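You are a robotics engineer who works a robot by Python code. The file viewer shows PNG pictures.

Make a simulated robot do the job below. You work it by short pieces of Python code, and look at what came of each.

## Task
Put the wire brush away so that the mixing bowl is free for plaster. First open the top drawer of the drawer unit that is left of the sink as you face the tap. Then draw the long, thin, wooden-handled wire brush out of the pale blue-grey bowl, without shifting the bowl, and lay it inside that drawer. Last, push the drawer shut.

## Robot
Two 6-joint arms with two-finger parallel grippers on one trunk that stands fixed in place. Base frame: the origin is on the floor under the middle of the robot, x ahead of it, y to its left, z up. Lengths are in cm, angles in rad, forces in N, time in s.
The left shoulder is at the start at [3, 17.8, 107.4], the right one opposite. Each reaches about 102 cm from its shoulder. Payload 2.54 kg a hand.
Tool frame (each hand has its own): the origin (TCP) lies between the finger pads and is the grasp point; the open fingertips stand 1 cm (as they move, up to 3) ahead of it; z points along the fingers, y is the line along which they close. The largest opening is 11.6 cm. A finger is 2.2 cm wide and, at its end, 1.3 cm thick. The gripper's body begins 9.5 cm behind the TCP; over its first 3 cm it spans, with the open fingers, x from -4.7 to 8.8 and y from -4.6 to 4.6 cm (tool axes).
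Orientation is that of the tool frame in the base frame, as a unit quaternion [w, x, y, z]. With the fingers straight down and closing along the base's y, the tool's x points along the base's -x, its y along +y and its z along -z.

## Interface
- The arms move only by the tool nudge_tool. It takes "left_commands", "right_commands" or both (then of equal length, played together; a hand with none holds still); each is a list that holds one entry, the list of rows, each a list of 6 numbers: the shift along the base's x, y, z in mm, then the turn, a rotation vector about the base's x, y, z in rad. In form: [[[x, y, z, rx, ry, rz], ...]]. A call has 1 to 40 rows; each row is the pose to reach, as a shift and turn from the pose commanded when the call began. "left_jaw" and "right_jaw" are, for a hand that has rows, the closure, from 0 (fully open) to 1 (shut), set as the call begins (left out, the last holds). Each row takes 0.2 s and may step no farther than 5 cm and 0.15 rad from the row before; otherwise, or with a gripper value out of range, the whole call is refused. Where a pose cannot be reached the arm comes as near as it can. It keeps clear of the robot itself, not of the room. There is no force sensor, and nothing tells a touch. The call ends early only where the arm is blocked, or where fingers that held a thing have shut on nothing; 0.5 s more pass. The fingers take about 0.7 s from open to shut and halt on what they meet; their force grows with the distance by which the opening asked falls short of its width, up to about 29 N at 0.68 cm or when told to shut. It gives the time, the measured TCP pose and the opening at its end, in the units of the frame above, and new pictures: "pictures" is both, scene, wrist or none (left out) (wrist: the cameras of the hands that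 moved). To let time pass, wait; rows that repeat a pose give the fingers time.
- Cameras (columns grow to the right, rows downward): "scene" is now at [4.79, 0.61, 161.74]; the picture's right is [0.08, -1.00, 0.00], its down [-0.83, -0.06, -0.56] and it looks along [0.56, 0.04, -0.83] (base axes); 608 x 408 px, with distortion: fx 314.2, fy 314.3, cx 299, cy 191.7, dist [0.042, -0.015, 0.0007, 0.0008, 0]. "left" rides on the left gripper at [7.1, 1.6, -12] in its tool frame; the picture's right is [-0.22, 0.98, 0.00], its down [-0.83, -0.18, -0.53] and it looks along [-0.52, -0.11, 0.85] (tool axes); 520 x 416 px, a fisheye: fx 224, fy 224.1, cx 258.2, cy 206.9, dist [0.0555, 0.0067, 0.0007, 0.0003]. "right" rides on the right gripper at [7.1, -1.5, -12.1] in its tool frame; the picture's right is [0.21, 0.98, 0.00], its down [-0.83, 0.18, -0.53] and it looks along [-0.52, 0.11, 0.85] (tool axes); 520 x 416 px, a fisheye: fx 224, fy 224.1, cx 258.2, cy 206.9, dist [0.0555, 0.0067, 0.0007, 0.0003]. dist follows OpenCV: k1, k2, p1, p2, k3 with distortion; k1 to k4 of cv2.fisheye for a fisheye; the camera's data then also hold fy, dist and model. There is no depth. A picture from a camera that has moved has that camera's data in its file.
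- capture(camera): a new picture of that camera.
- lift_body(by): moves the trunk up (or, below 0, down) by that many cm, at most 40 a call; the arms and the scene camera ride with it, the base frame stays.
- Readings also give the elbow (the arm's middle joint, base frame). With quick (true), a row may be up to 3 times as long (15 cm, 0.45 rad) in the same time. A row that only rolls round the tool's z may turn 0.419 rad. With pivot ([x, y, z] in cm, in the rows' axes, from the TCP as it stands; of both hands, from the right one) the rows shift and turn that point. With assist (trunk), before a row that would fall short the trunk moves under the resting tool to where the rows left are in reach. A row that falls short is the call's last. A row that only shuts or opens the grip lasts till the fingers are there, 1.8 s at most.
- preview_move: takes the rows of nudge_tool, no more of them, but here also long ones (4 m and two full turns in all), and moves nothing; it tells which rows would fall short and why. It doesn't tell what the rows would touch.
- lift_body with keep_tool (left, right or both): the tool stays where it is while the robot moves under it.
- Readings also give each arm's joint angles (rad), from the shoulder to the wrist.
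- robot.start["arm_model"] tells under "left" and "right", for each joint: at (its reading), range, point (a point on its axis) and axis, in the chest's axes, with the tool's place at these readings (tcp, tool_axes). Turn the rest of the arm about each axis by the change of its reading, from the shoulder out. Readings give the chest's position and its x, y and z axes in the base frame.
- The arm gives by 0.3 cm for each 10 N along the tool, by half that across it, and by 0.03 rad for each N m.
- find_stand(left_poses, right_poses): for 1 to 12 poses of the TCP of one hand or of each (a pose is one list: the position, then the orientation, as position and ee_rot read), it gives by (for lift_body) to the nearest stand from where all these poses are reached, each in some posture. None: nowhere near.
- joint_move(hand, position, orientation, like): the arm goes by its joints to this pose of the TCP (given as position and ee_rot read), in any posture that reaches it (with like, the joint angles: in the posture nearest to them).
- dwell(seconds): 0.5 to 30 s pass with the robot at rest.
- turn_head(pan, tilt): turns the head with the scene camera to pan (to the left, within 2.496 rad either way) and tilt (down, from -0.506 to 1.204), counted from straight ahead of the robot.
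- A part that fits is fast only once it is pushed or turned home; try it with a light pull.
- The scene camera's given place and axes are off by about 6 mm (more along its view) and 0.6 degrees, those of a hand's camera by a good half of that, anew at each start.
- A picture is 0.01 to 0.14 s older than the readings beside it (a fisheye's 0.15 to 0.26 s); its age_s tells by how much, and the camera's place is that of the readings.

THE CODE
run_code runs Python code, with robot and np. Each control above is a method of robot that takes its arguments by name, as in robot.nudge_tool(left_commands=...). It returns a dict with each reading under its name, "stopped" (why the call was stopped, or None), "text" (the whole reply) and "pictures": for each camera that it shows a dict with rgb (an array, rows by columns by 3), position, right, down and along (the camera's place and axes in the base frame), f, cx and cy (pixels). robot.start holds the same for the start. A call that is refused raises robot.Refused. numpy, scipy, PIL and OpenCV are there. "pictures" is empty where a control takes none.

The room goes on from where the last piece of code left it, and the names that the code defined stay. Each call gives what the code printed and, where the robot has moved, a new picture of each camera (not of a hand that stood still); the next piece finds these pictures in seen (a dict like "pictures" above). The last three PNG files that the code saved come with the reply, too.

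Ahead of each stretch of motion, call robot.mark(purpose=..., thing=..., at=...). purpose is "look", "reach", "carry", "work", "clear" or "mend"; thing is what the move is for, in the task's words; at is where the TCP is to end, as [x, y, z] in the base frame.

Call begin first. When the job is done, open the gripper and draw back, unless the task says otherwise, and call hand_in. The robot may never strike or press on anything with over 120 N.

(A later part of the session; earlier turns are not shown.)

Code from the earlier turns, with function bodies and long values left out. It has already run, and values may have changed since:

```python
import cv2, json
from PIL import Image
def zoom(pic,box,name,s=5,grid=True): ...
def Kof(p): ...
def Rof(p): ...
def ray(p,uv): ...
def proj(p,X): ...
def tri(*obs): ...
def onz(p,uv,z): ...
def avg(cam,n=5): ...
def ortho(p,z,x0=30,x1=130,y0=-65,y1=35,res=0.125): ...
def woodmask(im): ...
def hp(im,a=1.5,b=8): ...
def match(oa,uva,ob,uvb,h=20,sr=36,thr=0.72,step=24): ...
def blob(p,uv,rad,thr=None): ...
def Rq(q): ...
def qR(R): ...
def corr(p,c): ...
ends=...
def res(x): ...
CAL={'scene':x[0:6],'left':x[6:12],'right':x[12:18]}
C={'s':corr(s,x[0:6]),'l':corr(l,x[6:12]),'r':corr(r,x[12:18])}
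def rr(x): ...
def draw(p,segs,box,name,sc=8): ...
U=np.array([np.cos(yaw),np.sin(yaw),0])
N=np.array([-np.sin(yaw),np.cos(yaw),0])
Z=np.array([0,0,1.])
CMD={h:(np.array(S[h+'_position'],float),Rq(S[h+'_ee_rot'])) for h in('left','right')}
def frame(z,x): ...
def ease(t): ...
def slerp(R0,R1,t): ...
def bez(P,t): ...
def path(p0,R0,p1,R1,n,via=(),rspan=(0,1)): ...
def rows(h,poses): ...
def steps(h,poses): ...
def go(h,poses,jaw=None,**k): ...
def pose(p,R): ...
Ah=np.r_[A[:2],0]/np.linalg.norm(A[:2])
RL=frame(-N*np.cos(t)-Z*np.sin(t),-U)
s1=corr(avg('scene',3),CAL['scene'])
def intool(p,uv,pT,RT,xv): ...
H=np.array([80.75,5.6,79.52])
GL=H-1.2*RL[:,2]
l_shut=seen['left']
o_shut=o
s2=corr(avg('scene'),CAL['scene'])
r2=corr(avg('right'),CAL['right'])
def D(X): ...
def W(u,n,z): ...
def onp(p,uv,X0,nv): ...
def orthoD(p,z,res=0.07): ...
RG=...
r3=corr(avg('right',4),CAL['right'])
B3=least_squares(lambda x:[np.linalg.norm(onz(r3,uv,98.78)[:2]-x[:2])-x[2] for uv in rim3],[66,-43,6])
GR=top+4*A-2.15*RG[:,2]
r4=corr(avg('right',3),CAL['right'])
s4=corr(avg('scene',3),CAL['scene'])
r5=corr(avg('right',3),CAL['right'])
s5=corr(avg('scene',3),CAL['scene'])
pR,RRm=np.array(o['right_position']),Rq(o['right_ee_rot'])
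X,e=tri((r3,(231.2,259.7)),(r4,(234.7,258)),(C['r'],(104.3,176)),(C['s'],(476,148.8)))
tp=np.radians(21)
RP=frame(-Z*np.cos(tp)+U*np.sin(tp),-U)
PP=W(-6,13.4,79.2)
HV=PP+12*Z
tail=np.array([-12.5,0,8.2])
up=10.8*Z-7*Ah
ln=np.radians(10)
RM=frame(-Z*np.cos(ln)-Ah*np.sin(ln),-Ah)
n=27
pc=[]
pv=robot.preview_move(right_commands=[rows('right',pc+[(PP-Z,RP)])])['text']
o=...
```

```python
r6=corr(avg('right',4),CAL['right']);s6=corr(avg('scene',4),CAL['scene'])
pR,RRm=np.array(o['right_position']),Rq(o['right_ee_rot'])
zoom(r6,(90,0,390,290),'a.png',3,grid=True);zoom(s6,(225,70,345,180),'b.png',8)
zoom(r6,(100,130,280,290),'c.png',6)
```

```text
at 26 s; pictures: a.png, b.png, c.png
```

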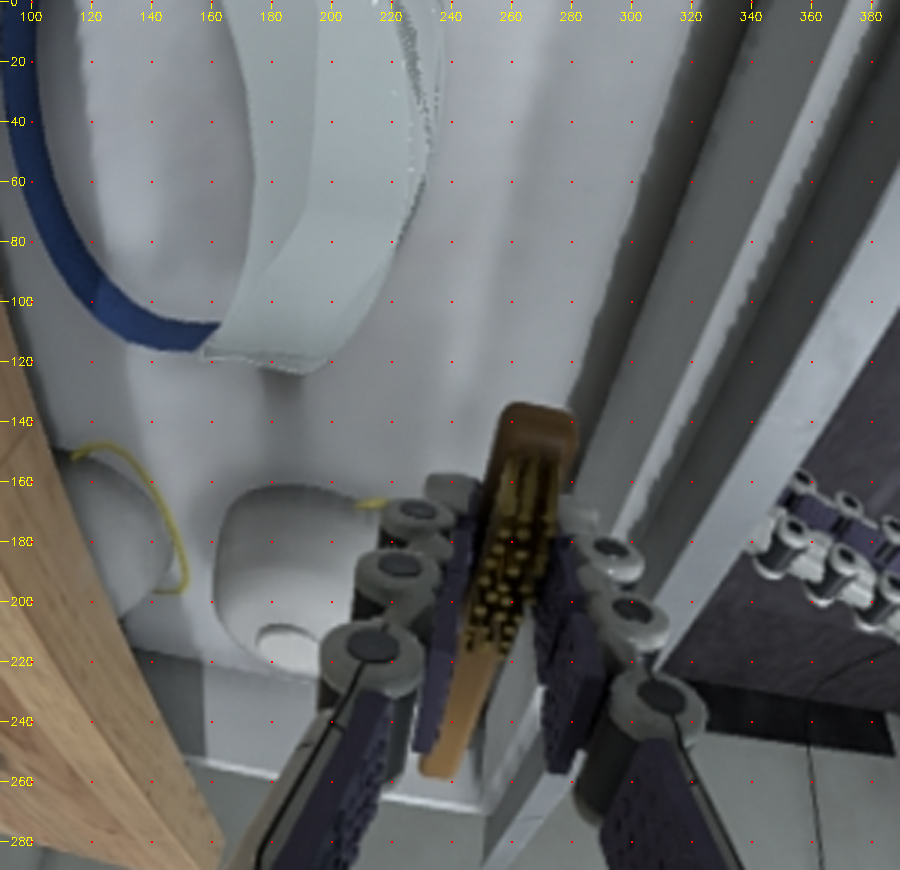

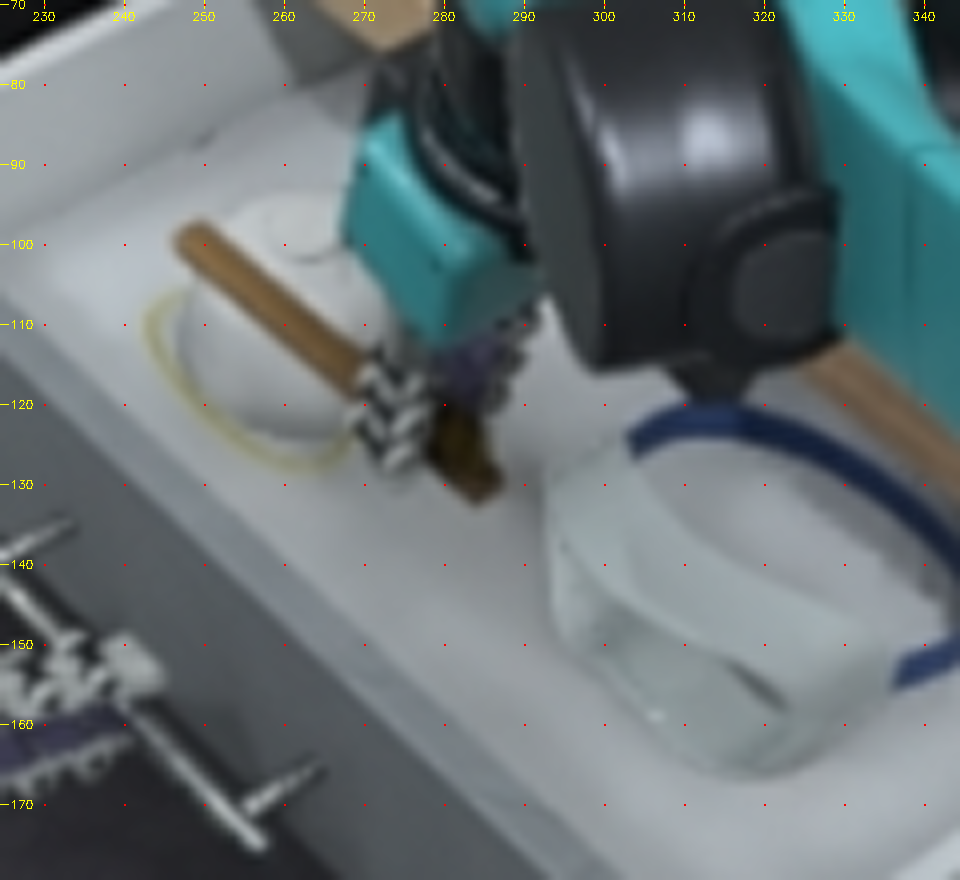

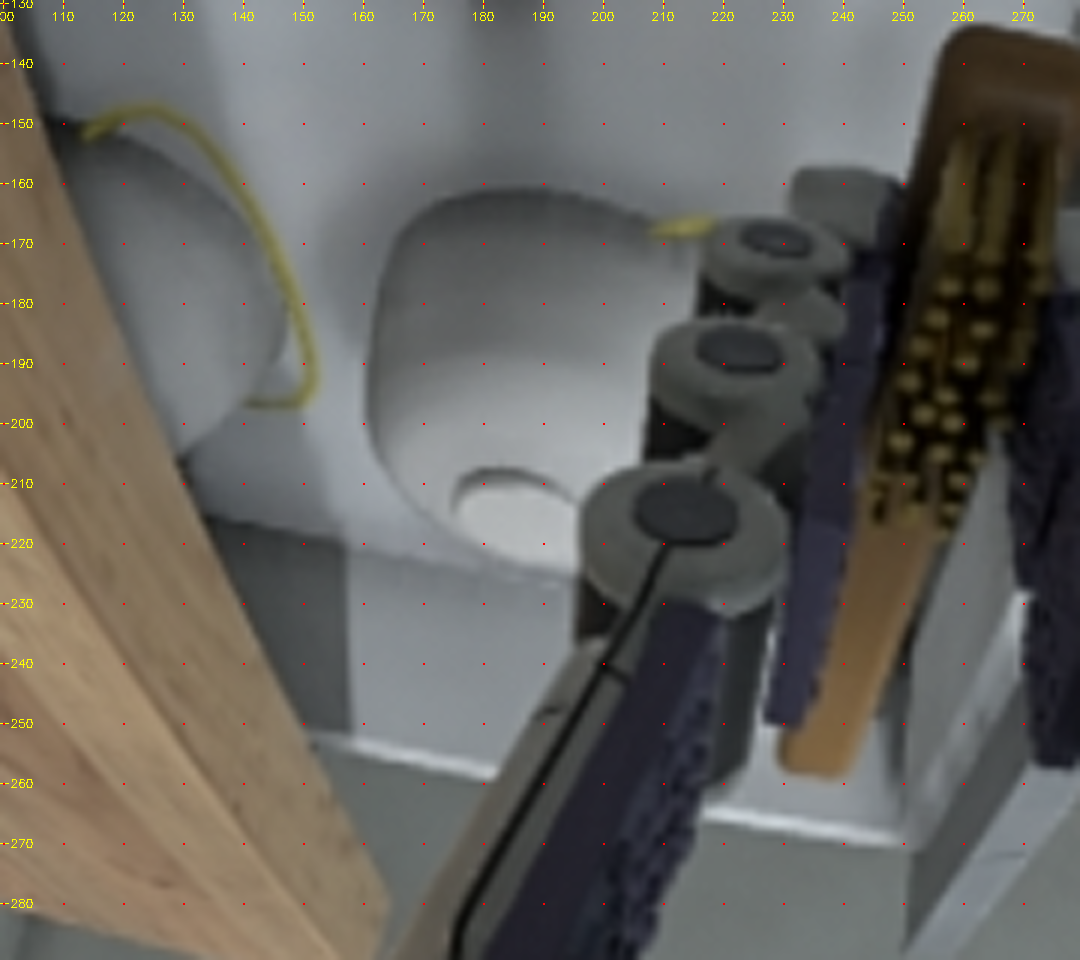

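```python
for k,ob in [('shadow foot',[(r6,(157.3,220.3)),(s6,(262,81))]),('shadow top',[(r6,(158,252.5)),(s2,(254.7,66.5))]),('strap2 a',[(r6,(140.5,196.5)),(s2,(279.5,89))]),('strap2 b',[(r6,(121,148.2)),(s2,(305.3,103.5))]),('strap1',[(r6,(208,168)),(s2,(268.5,122.5))]),('valve',[(r6,(186.5,217)),(s2,(263,97.5)),(r2,(347.5,255))]),('gstrap',[(r6,(160.5,111)),(s2,(304,124.5)),(r2,(315.5,218.5))]),
 ('tail up',[(r6,(235,258.8)),(s6,(248.3,97.7))]),('head',[(r6,(269,140)),(s6,(285.3,130.5))])]:
    X,e=tri(*ob);print(k,D(X),e,RRm.T@(X-pR))
for z in(74.5,75,75.5,76,76.5):
    print(z,'left foot u',[round(D(onz(p,uv,z))[0],2) for p,uv in[(r6,(140,217)),(r6,(172,223.3)),(r6,(247,236.5)),(s6,(230,97.5)),(s6,(262,81))]],'front foot n',[round(D(onz(p,uv,z))[1],2) for p,uv in[(r6,(341,0)),(r6,(313,66)),(r6,(283,143))]])
for z in(83,83.5,84):print(z,[D(onz(r6,uv,z)) for uv in[(374,0),(325,100),(200,263.5),(249,268)]])
for z in(76,81):print(z,[D(onz(r6,uv,z)) for uv in[(237,10),(233,55),(220,90),(195,122)]])
Image.fromarray(orthoD(r6,75.5)).save('a.png')
```

```text
shadow foot [26.75 -3.84 76.02] [[0.7, -0.3], [0.2, -0.4]] [-25.195 -17.25   26.048]
shadow top [25.887 -1.082 83.81 ] [[0.7, -0.3], [0.3, -0.4]] [-27.179 -14.456  18.479]
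strap2 a [19.453 -6.399 75.5  ] [[0.9, -0.3], [0.3, -0.4]] [-18.207 -19.827  23.901]
strap2 b [ 6.64  -7.375 76.14 ] [[-1.6, 0.2], [-0.5, 0.5]] [ -6.483 -20.824  18.696]
strap1 [ 8.811  7.142 75.06 ] [[0.1, -0.2], [-0.0, -0.1]] [-8.069 -6.309 20.541]
valve [13.633  5.02  81.58 ] [[-0.6, -1.4], [-0.1, -0.5], [0.6, -0.1]] [-14.92   -8.389  16.181]
gstrap [-3.012  1.669 79.16 ] [[-2.8, 0.0], [-0.6, 0.4], [0.3, -0.3]] [  1.471 -11.784  12.445]
tail up [ 8.202 13.492 89.55 ] [[0.8, -0.8], [0.1, -0.5]] [-12.685   0.111   6.824]
head [-8.726 13.393 88.94 ] [[0.0, -0.2], [-0.0, -0.0]] [ 3.331 -0.024  1.311]
74.5 left foot u [np.float64(29.79), np.float64(29.76), np.float64(29.63), np.float64(28.47), np.float64(28.31)] front foot n [np.float64(17.99), np.float64(17.61), np.float64(17.35)]
75 left foot u [np.float64(28.89), np.float64(28.85), np.float64(28.72), np.float64(27.91), np.float64(27.75)] front foot n [np.float64(17.87), np.float64(17.5), np.float64(17.24)]
75.5 left foot u [np.float64(27.98), np.float64(27.95), np.float64(27.82), np.float64(27.35), np.float64(27.19)] front foot n [np.float64(17.76), np.float64(17.39), np.float64(17.14)]
76 left foot u [np.float64(27.08), np.float64(27.04), np.float64(26.92), np.float64(26.79), np.float64(26.63)] front foot n [np.float64(17.64), np.float64(17.28), np.float64(17.03)]
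76.5 left foot u [np.float64(26.17), np.float64(26.14), np.float64(26.02), np.float64(26.23), np.float64(26.07)] front foot n [np.float64(17.52), np.float64(17.17), np.float64(16.92)]
83 [array([-18.151,  18.049,  83.   ]), array([-9.744, 17.628, 83.   ]), array([29.889,  7.286, 83.   ]), array([27.793, 17.783, 83.   ])]
83.5 [array([-18.113,  17.871,  83.5  ]), array([-9.949, 17.461, 83.5  ]), array([28.535,  7.419, 83.5  ]), array([26.499, 17.612, 83.5  ])]
84 [array([-18.075,  17.692,  84.   ]), array([-10.155,  17.295,  84.   ]), array([27.181,  7.553, 84.   ]), array([25.206, 17.441, 84.   ])]
76 [array([-14.044,   8.648,  76.   ]), array([-9.42 ,  8.965, 76.   ]), array([-5.086,  8.061, 76.   ]), array([-0.06 ,  5.229, 76.   ])]
81 [array([-14.618,   9.316,  81.   ]), array([-10.948,   9.567,  81.   ]), array([-7.508,  8.85 , 81.   ]), array([-3.518,  6.602, 81.   ])]
at 26 s; pictures: a.png
```

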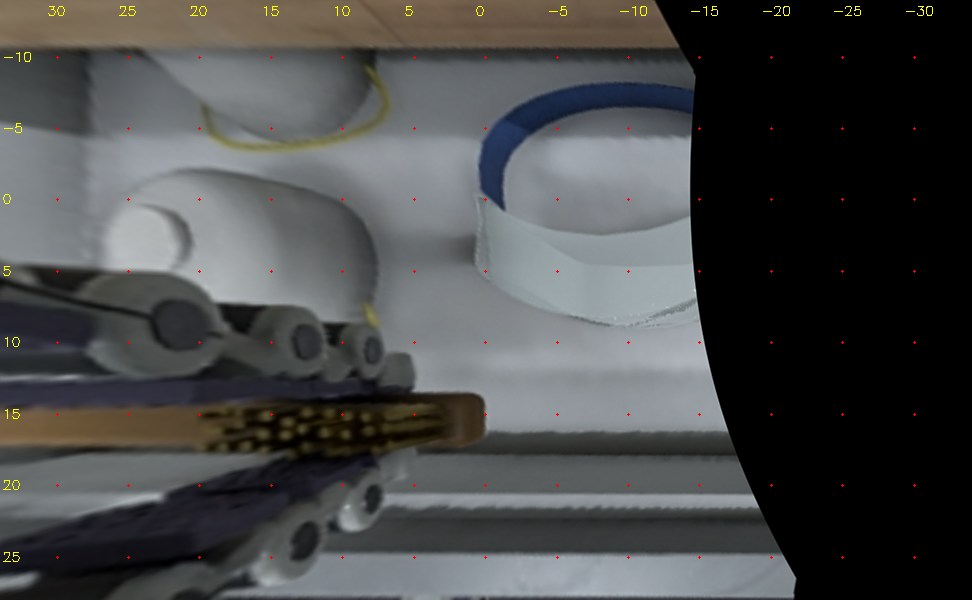

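```python
PP=W(-4.3,13.05,79.15)
robot.mark(purpose="carry",thing="wire brush",at=[float(v) for v in PP])
o=go('right',path(*CMD['right'],PP,RP,11,via=[PP+5*Z]))
r7=corr(avg('right',4),CAL['right']);s7=corr(avg('scene',4),CAL['scene'])
zoom(r7,(60,90,390,320),'a.png',3,grid=True);zoom(s7,(215,80,335,190),'b.png',8)
```

```text
clock: 28.5
left_position: [62.04, 24.04, 80.11]
left_ee_rot: [0.22, -0.314, 0.756, -0.53]
left_grip_width: 1.14
left_joint angles: [0.483, 0.892, 0.0, 2.815, 1.211, 1.285, 0.103]
left_elbow: [27.37, 30.52, 119.65]
right_position: [68.44, 11.77, 79.27]
right_ee_rot: [0.168, -0.375, 0.909, 0.072]
right_grip_width: 1.59
right_joint angles: [-0.375, 0.841, 0.0, 2.173, 0.155, 1.234, -0.435]
right_elbow: [27.76, -8.09, 120.88]
right joints allow a turn about the tool's z of: [3.316, -2.443]
trunk travel left (down, up): [-2.2, 51.8]
chest position: [0.42, -0.03, 97.39]
chest axes: [[1.0, 0.0, -0.0031], [0.0, 1.0, -0.001], [0.0031, 0.001, 1.0]]
head pan, tilt: [0.077, 0.976]
err [-0.042 -0.017  0.12 ] [ 0.004  0.003 -0.002] stopped None
at 28 s; pictures: scene, right, a.png, b.png
```

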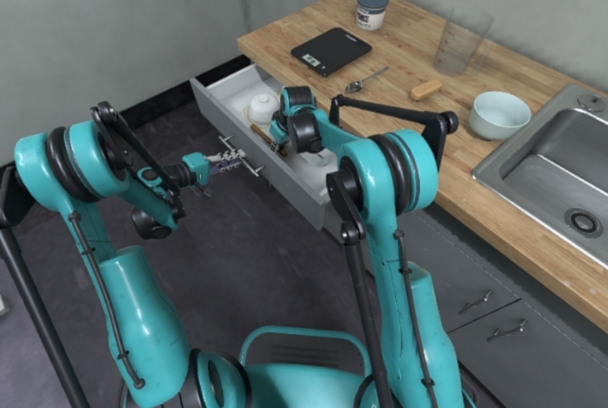

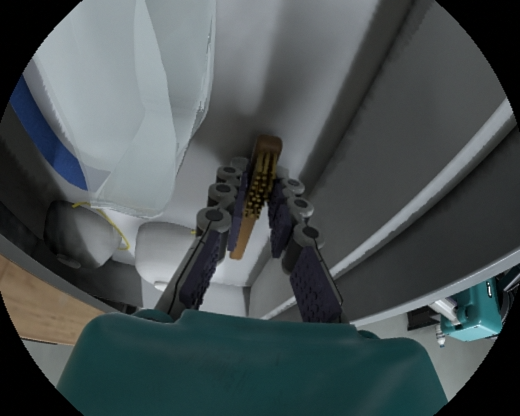

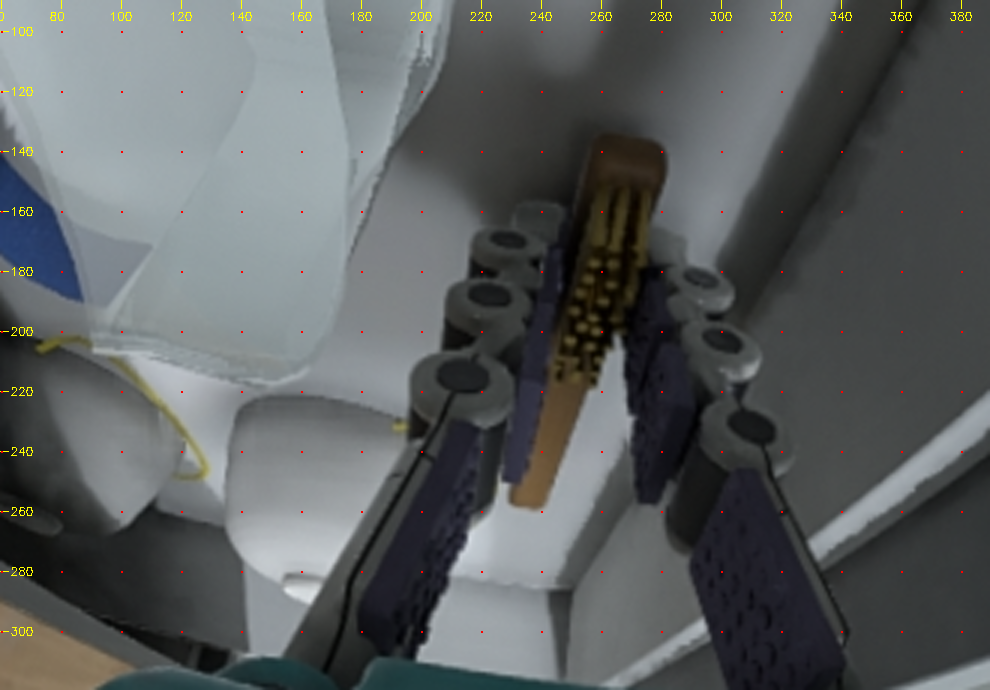

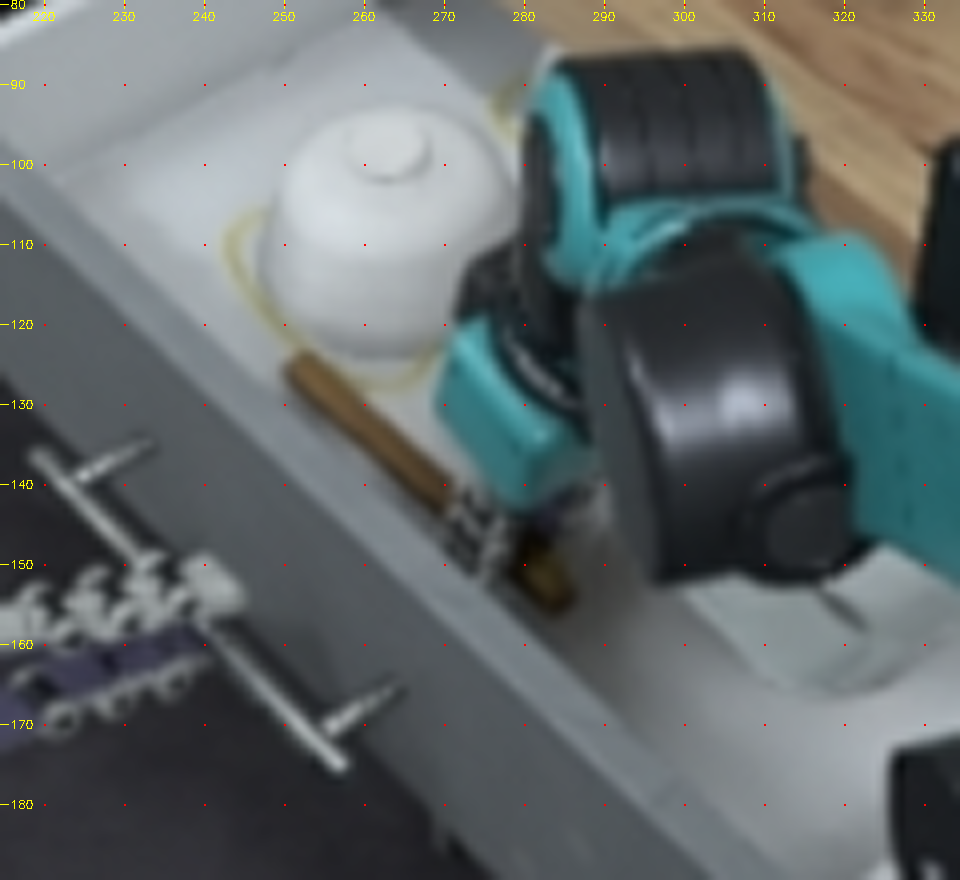

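```python
for k,ob in [('shadow foot',[(r6,(157.3,220.3)),(r7,(140,265))]),('strap1',[(r6,(208,168)),(r7,(190.5,231.5))]),('strap2',[(r6,(113.5,152)),(r7,(72,205.5))]),('strap2 a',[(r6,(140.5,196.5)),(r7,(117.5,247))])]:
    X,e=tri(*ob);print(k,D(X),e)
for z in(74.5,75,75.25,75.5,75.75,76):
    print(z,'left foot u',[round(float(D(onz(p,uv,z))[0]),2) for p,uv in[(r6,(140,217)),(r6,(172,223.3)),(r7,(122,261.5)),(r7,(215,282)),(r7,(240,285))]],'front',[round(float(D(onz(p,uv,z))[1]),2) for p,uv in[(r6,(313,66)),(r7,(362,100)),(r7,(320,180))]])
zoom(r7,(100,200,280,310),'a.png',6)
```

```text
shadow foot [29.84  -5.105 74.42 ] [[0.0, -0.0], [-0.0, -0.0]]
strap1 [ 8.054  7.375 75.87 ] [[0.6, 0.2], [-0.8, -0.2]]
strap2 [ 8.004 -9.065 75.78 ] [[0.2, 0.1], [-0.2, -0.2]]
strap2 a [20.209 -6.732 75.16 ] [[0.8, 0.4], [-1.0, -0.5]]
74.5 left foot u [29.79, 29.76, 30.18, 31.05, 30.43] front [17.61, 18.48, 18.73]
75 left foot u [28.89, 28.85, 28.52, 29.35, 28.76] front [17.5, 18.23, 18.47]
75.25 left foot u [28.43, 28.4, 27.68, 28.51, 27.93] front [17.44, 18.1, 18.34]
75.5 left foot u [27.98, 27.95, 26.85, 27.66, 27.09] front [17.39, 17.98, 18.21]
75.75 left foot u [27.53, 27.49, 26.02, 26.81, 26.25] front [17.33, 17.85, 18.08]
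76 left foot u [27.08, 27.04, 25.19, 25.96, 25.42] front [17.28, 17.73, 17.95]
at 28 s; pictures: a.png
```

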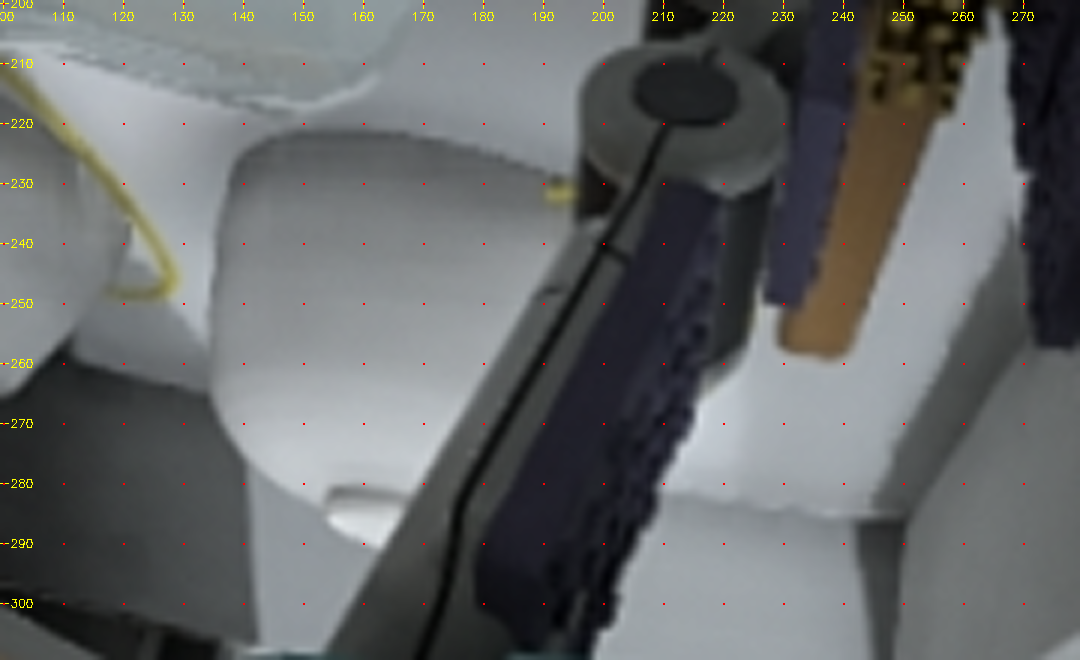

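```python
PP=PP-0.55*Z
robot.mark(purpose="carry",thing="wire brush",at=[float(v) for v in PP])
o=go('right',path(*CMD['right'],PP,RP,2))
RET=np.array([55.,-10.,106.])
robot.mark(purpose="clear",thing="wire brush",at=[float(v) for v in RET])
o=go('right',[(PP,RP)],jaw=0.76)
r8=corr(avg('right',3),CAL['right']);s8=corr(avg('scene',3),CAL['scene'])
zoom(r8,(160,90,340,290),'a.png',5,grid=False);zoom(s8,(215,80,335,190),'b.png',8,grid=False)
```

```text
clock: 29.1
left_position: [62.04, 24.04, 80.11]
left_ee_rot: [0.22, -0.314, 0.756, -0.53]
left_grip_width: 1.14
left_joint angles: [0.483, 0.894, 0.0, 2.815, 1.211, 1.285, 0.103]
left_elbow: [27.37, 30.52, 119.65]
right_position: [68.39, 11.75, 79.08]
right_ee_rot: [0.169, -0.375, 0.909, 0.071]
right_grip_width: 1.59
right_joint angles: [-0.375, 0.846, 0.0, 2.178, 0.154, 1.232, -0.433]
right_elbow: [27.64, -8.23, 120.75]
right joints allow a turn about the tool's z of: [3.316, -2.443]
trunk travel left (down, up): [-2.2, 51.8]
chest position: [0.37, -0.03, 97.4]
chest axes: [[1.0, 0.0, -0.0026], [0.0, 1.0, -0.001], [0.0026, 0.001, 1.0]]
head pan, tilt: [0.077, 0.976]
err [-0.092 -0.037  0.48 ] [ 0.003  0.    -0.002] stopped None
clock: 29.6
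left_position: [62.04, 24.05, 80.11]
left_ee_rot: [0.22, -0.314, 0.756, -0.53]
left_grip_width: 1.14
left_joint angles: [0.483, 0.894, 0.0, 2.813, 1.211, 1.285, 0.103]
left_elbow: [27.37, 30.52, 119.65]
right_position: [68.37, 11.74, 79.04]
right_ee_rot: [0.17, -0.374, 0.909, 0.071]
right_grip_width: 2.79
right_joint angles: [-0.375, 0.846, 0.0, 2.182, 0.155, 1.229, -0.435]
right_elbow: [27.32, -7.87, 120.91]
right joints allow a turn about the tool's z of: [3.316, -2.443]
trunk travel left (down, up): [-2.2, 51.8]
chest position: [0.35, -0.03, 97.4]
chest axes: [[1.0, 0.0, -0.0024], [0.0, 1.0, -0.001], [0.0024, 0.001, 1.0]]
head pan, tilt: [0.077, 0.976]
err [-0.112 -0.047  0.44 ] [ 0.004 -0.002 -0.004] stopped None
at 30 s; pictures: scene, right, a.png, b.png
```

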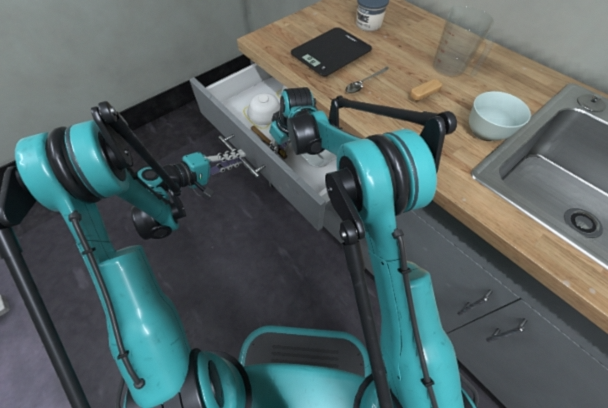

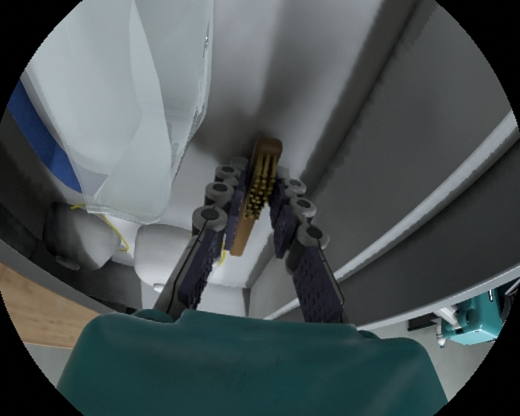

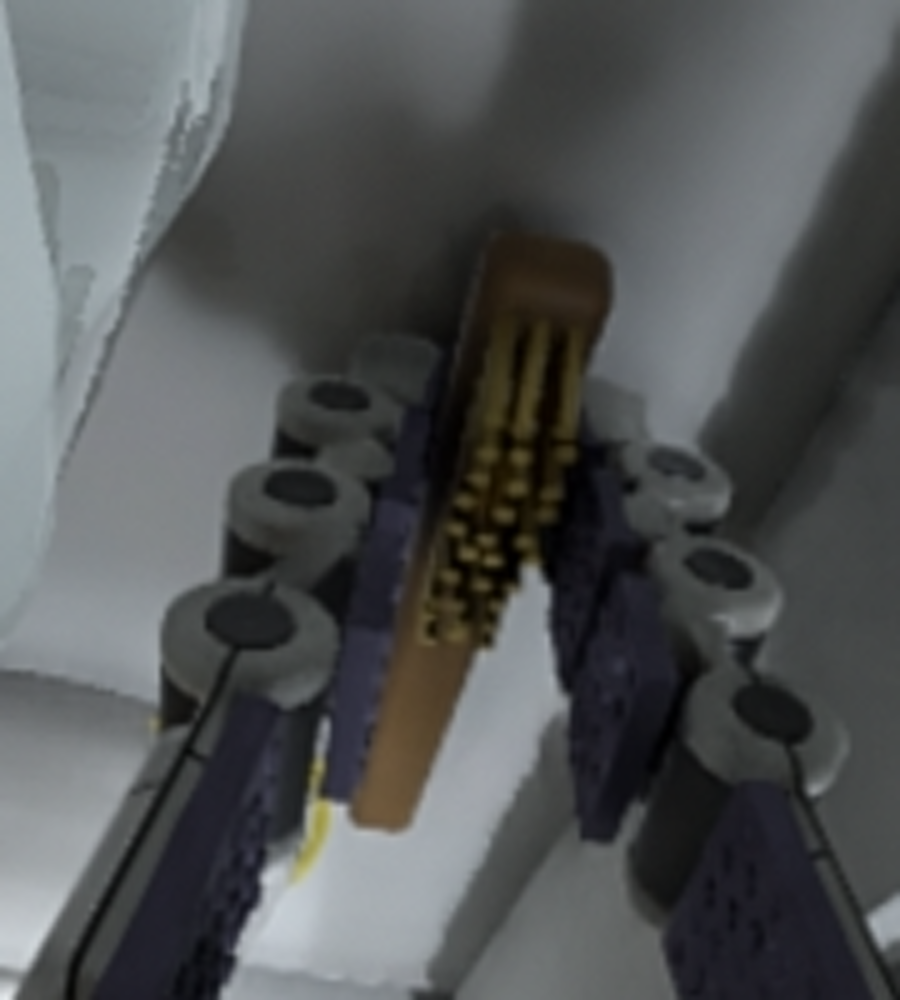

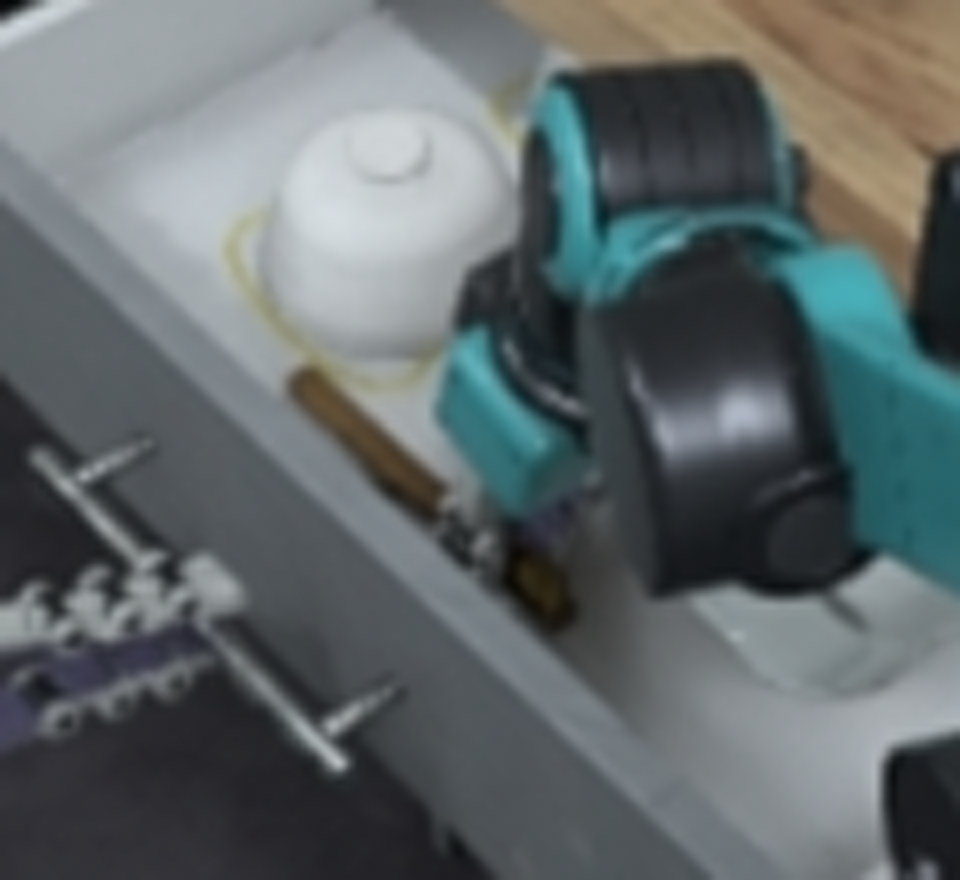

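```python
RET=np.array([57.,-8.,105.])
robot.mark(purpose="clear",thing="wire brush",at=[float(v) for v in RET])
n=15;pc=[]
for i in range(1,n+1):
    p=PP+(RET[2]-PP[2])*Z*ease(i/13)+np.r_[(RET-PP)[:2],0]*ease((i-6)/(n-6))
    pc.append((p,RP))
print(steps('right',pc))
pv=robot.preview_move(right_commands=[rows('right',pc)])['text'];print(pv)
if 'every row' in pv:o=go('right',pc)
r9=corr(avg('right',3),CAL['right']);s9=corr(avg('scene',3),CAL['scene'])
zoom(s9,(185,50,395,240),'a.png',5,grid=False)
```

```text
(np.float64(4.428162391737589), 0.0)
every row is in reach
clock: 33.1
left_position: [62.04, 24.05, 80.11]
left_ee_rot: [0.219, -0.314, 0.755, -0.532]
left_grip_width: 1.14
left_joint angles: [0.485, 0.895, 0.0, 2.812, 1.213, 1.288, 0.105]
left_elbow: [27.35, 30.66, 119.45]
right_position: [57.1, -8.16, 105.23]
right_ee_rot: [0.169, -0.375, 0.909, 0.072]
right_grip_width: 2.79
right_joint angles: [-0.072, 0.147, 0.0, 1.696, 0.251, 1.293, -0.745]
right_elbow: [7.84, -17.38, 132.59]
right joints allow a turn about the tool's z of: [3.665, -2.269]
trunk travel left (down, up): [-2.2, 51.8]
chest position: [0.35, -0.08, 97.39]
chest axes: [[1.0, 0.0, -0.0025], [0.0, 1.0, -0.0005], [0.0025, 0.0005, 1.0]]
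head pan, tilt: [0.077, 0.976]
err [ 0.1  -0.16  0.23] [ 0.005  0.001 -0.002] stopped None
at 33 s; pictures: scene, right, a.png
```

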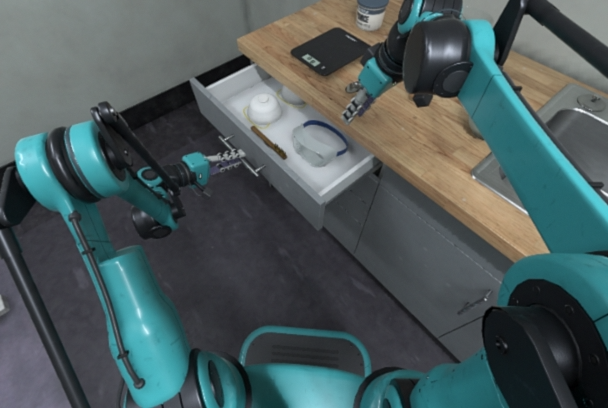

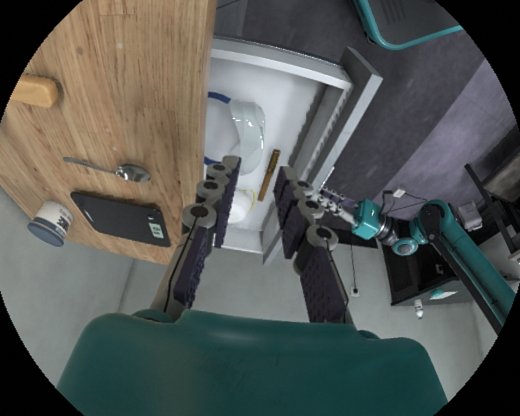

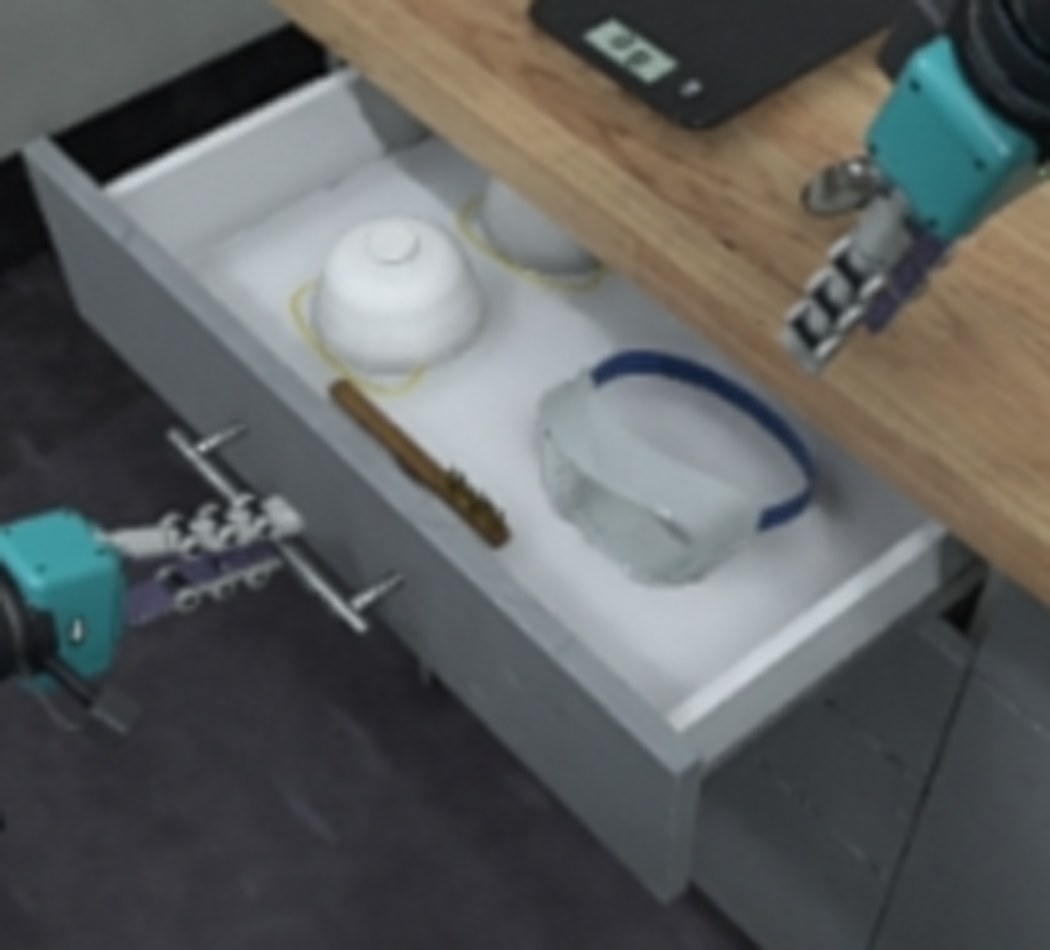

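```python
SH=GL-0.3*N
robot.mark(purpose="work",thing="top drawer (push it shut)",at=[float(v) for v in SH])
o=go('left',path(*CMD['left'],SH,RL,18))
print('vs shut',(np.array(o['left_position'])-o_shut['left_position'])@N)
l10=avg('left',3)
Image.fromarray(np.hstack([l_shut['rgb'],l10['rgb']])).save('a.png')
```

```text
clock: 37.1
left_position: [79.78, 6.34, 80.0]
left_ee_rot: [0.22, -0.314, 0.756, -0.531]
left_grip_width: 1.14
left_joint angles: [0.077, 1.056, 0.0, 2.494, 1.127, 0.911, 0.283]
left_elbow: [33.58, 20.19, 114.8]
right_position: [56.83, -8.1, 105.18]
right_ee_rot: [0.169, -0.375, 0.909, 0.071]
right_grip_width: 2.77
right_joint angles: [-0.073, 0.145, 0.0, 1.693, 0.25, 1.293, -0.744]
right_elbow: [7.84, -17.38, 132.59]
left joints allow a turn about the tool's z of: [3.142, -2.618]
trunk travel left (down, up): [-2.2, 51.8]
chest position: [0.36, -0.08, 97.38]
chest axes: [[1.0, 0.0002, -0.0025], [-0.0002, 1.0, -0.0005], [0.0025, 0.0005, 1.0]]
head pan, tilt: [0.077, 0.976]
err [-0.385  0.155  0.07 ] [-0.002 -0.001  0.001] stopped None
vs shut -5.657560439018516e-15
at 37 s; pictures: scene, left, a.png
```

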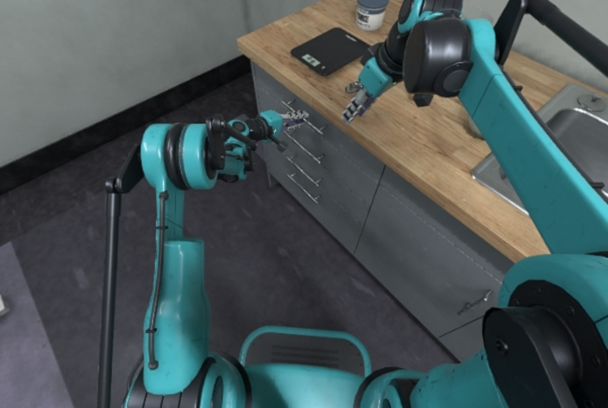

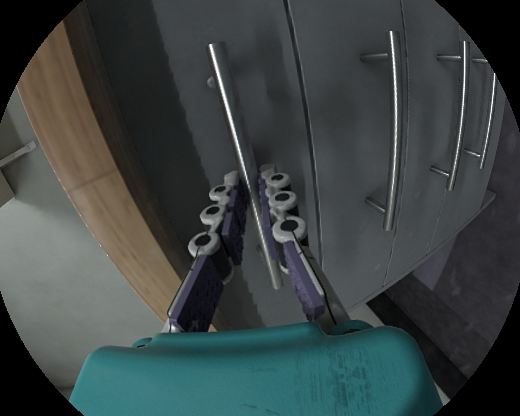

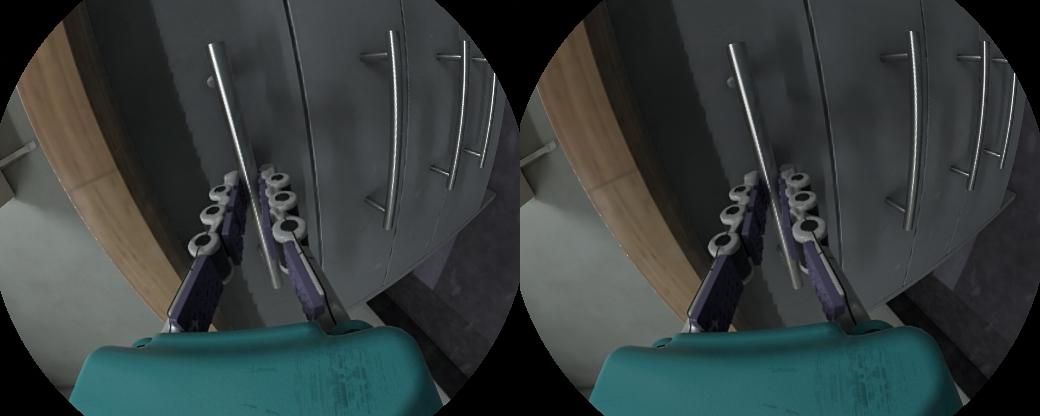

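```python
BK=SH-17*RL[:,2]
robot.mark(purpose="clear",thing="handle of the top drawer",at=[float(v) for v in BK])
o=go('left',[(SH,RL)],jaw=0.6)
o=go('left',path(*CMD['left'],BK,RL,8))
s11=corr(avg('scene',3),CAL['scene']);l11=corr(avg('left',3),CAL['left'])
segs=[[H-10*U,H+10*U]]
draw(l11,segs,(150,80,390,320),'a.png',4)
def crop(p,b,k): return cv2.resize(np.ascontiguousarray(p['rgb'][b[1]:b[3],b[0]:b[2]]),None,fx=k,fy=k,interpolation=cv2.INTER_CUBIC)
Image.fromarray(np.hstack([crop(s2,(455,75,545,155),6),crop(s8,(455,75,545,155),6)])).save('b.png')
Image.fromarray(np.hstack([crop(s1,(230,30,400,260),3),crop(s11,(230,30,400,260),3)])).save('c.png')
```

```text
clock: 37.8
left_position: [80.05, 6.07, 80.06]
left_ee_rot: [0.219, -0.314, 0.756, -0.53]
left_grip_width: 4.6
left_joint angles: [0.075, 1.059, 0.0, 2.491, 1.126, 0.909, 0.284]
left_elbow: [33.68, 19.93, 114.75]
right_position: [56.96, -8.12, 105.2]
right_ee_rot: [0.169, -0.374, 0.909, 0.071]
right_grip_width: 2.77
right_joint angles: [-0.073, 0.145, 0.0, 1.693, 0.25, 1.293, -0.745]
right_elbow: [7.84, -17.38, 132.59]
left joints allow a turn about the tool's z of: [3.142, -2.618]
trunk travel left (down, up): [-2.2, 51.8]
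chest position: [0.31, 0.06, 97.21]
chest axes: [[1.0, -0.0002, -0.0032], [0.0002, 1.0, -0.0002], [0.0032, 0.0002, 1.0]]
head pan, tilt: [0.077, 0.976]
err [-0.115 -0.115  0.13 ] [-0.002  0.001  0.001] stopped None
clock: 40.0
left_position: [68.69, 17.5, 86.0]
left_ee_rot: [0.219, -0.314, 0.756, -0.531]
left_grip_width: 4.6
left_joint angles: [0.314, 0.778, 0.0, 2.602, 1.185, 1.127, 0.173]
left_elbow: [26.4, 25.54, 122.52]
right_position: [57.13, -7.99, 105.21]
right_ee_rot: [0.169, -0.375, 0.909, 0.071]
right_grip_width: 2.77
right_joint angles: [-0.073, 0.147, 0.0, 1.695, 0.25, 1.293, -0.744]
right_elbow: [7.84, -17.38, 132.59]
left joints allow a turn about the tool's z of: [3.142, -2.793]
trunk travel left (down, up): [-2.2, 51.8]
chest position: [0.28, 0.09, 97.2]
chest axes: [[1.0, 0.0, -0.003], [0.0, 1.0, -0.0006], [0.003, 0.0006, 1.0]]
head pan, tilt: [0.077, 0.976]
err [-0.179  0.019  0.255] [-0.003  0.     0.   ] stopped None
at 40 s; pictures: scene, left, a.png, b.png, c.png
```

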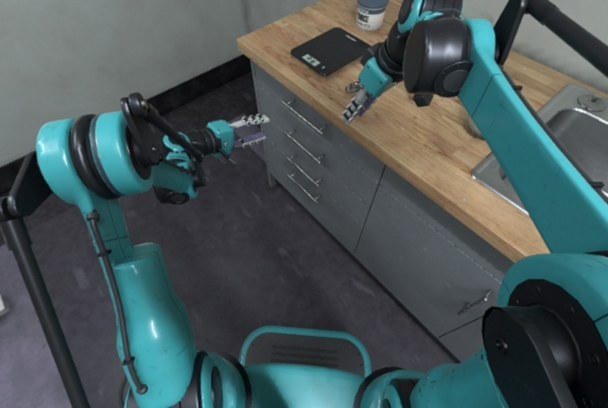

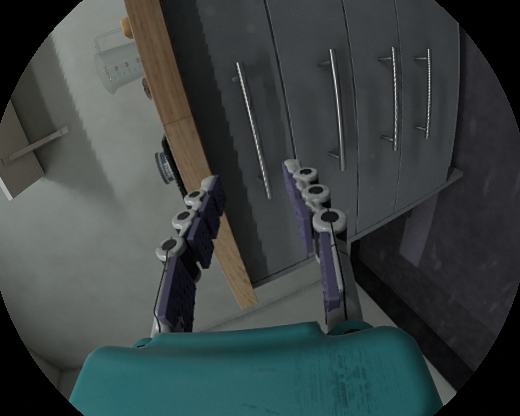

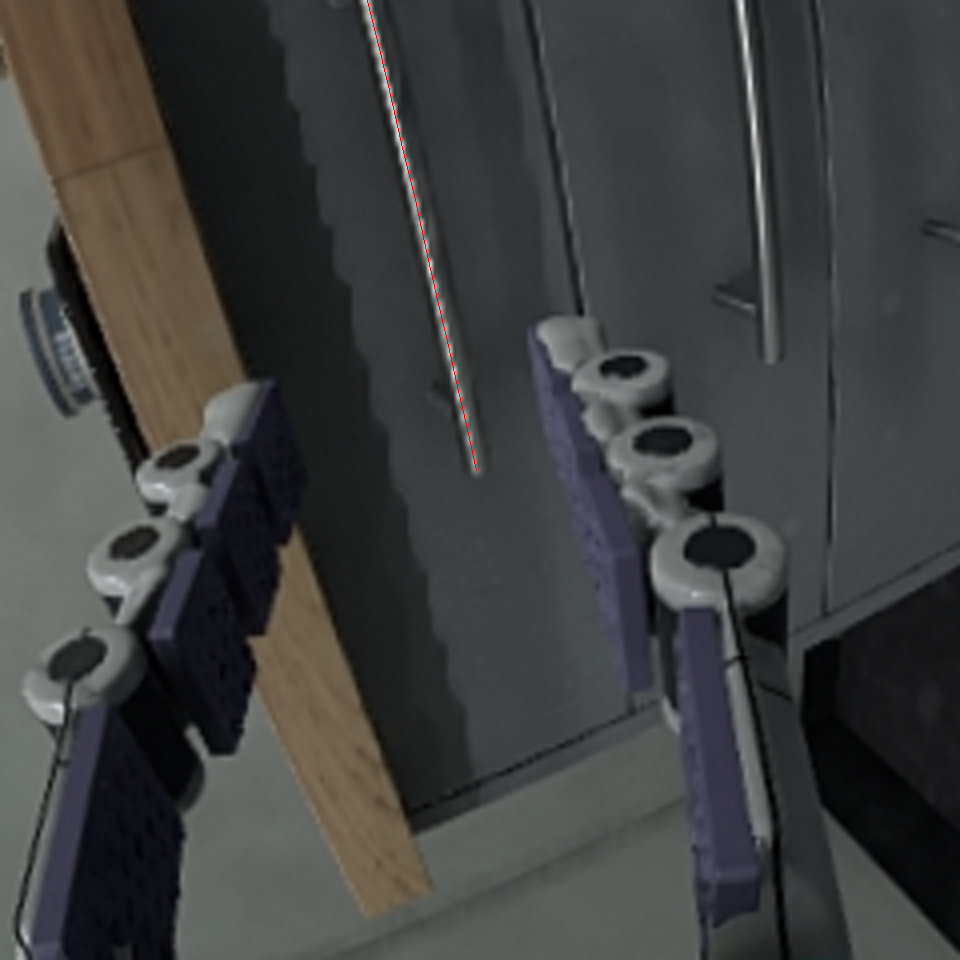

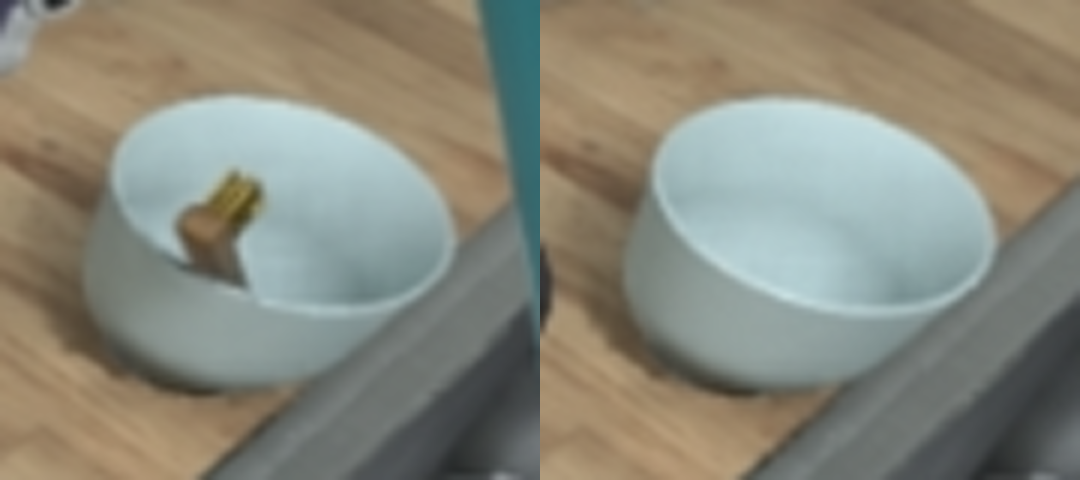

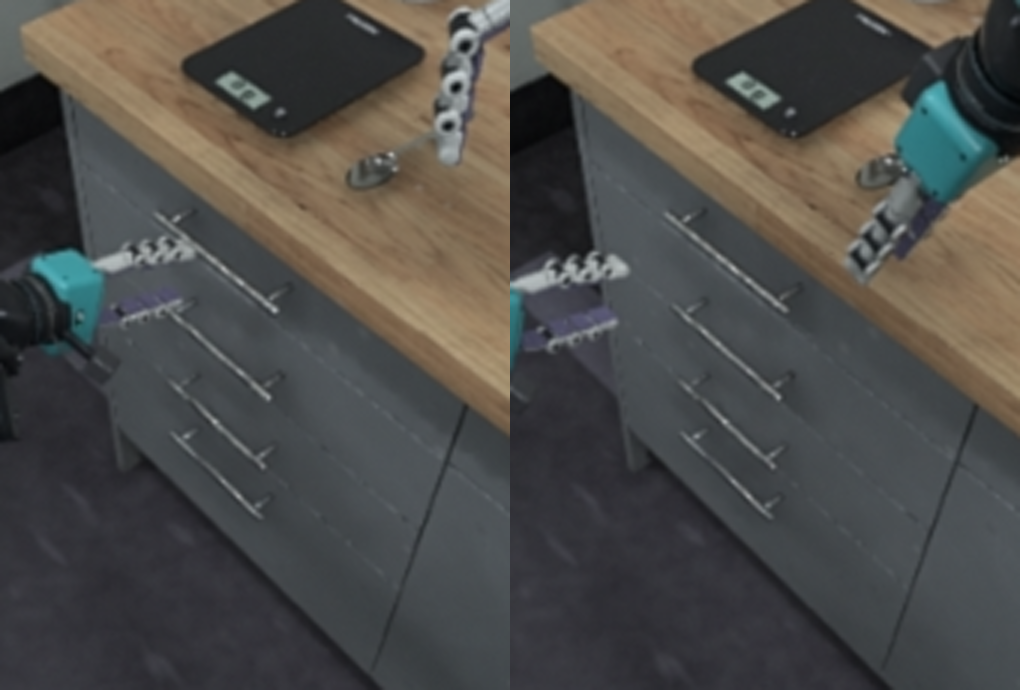

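Request:
hand_in()

```text
Handed in.
```

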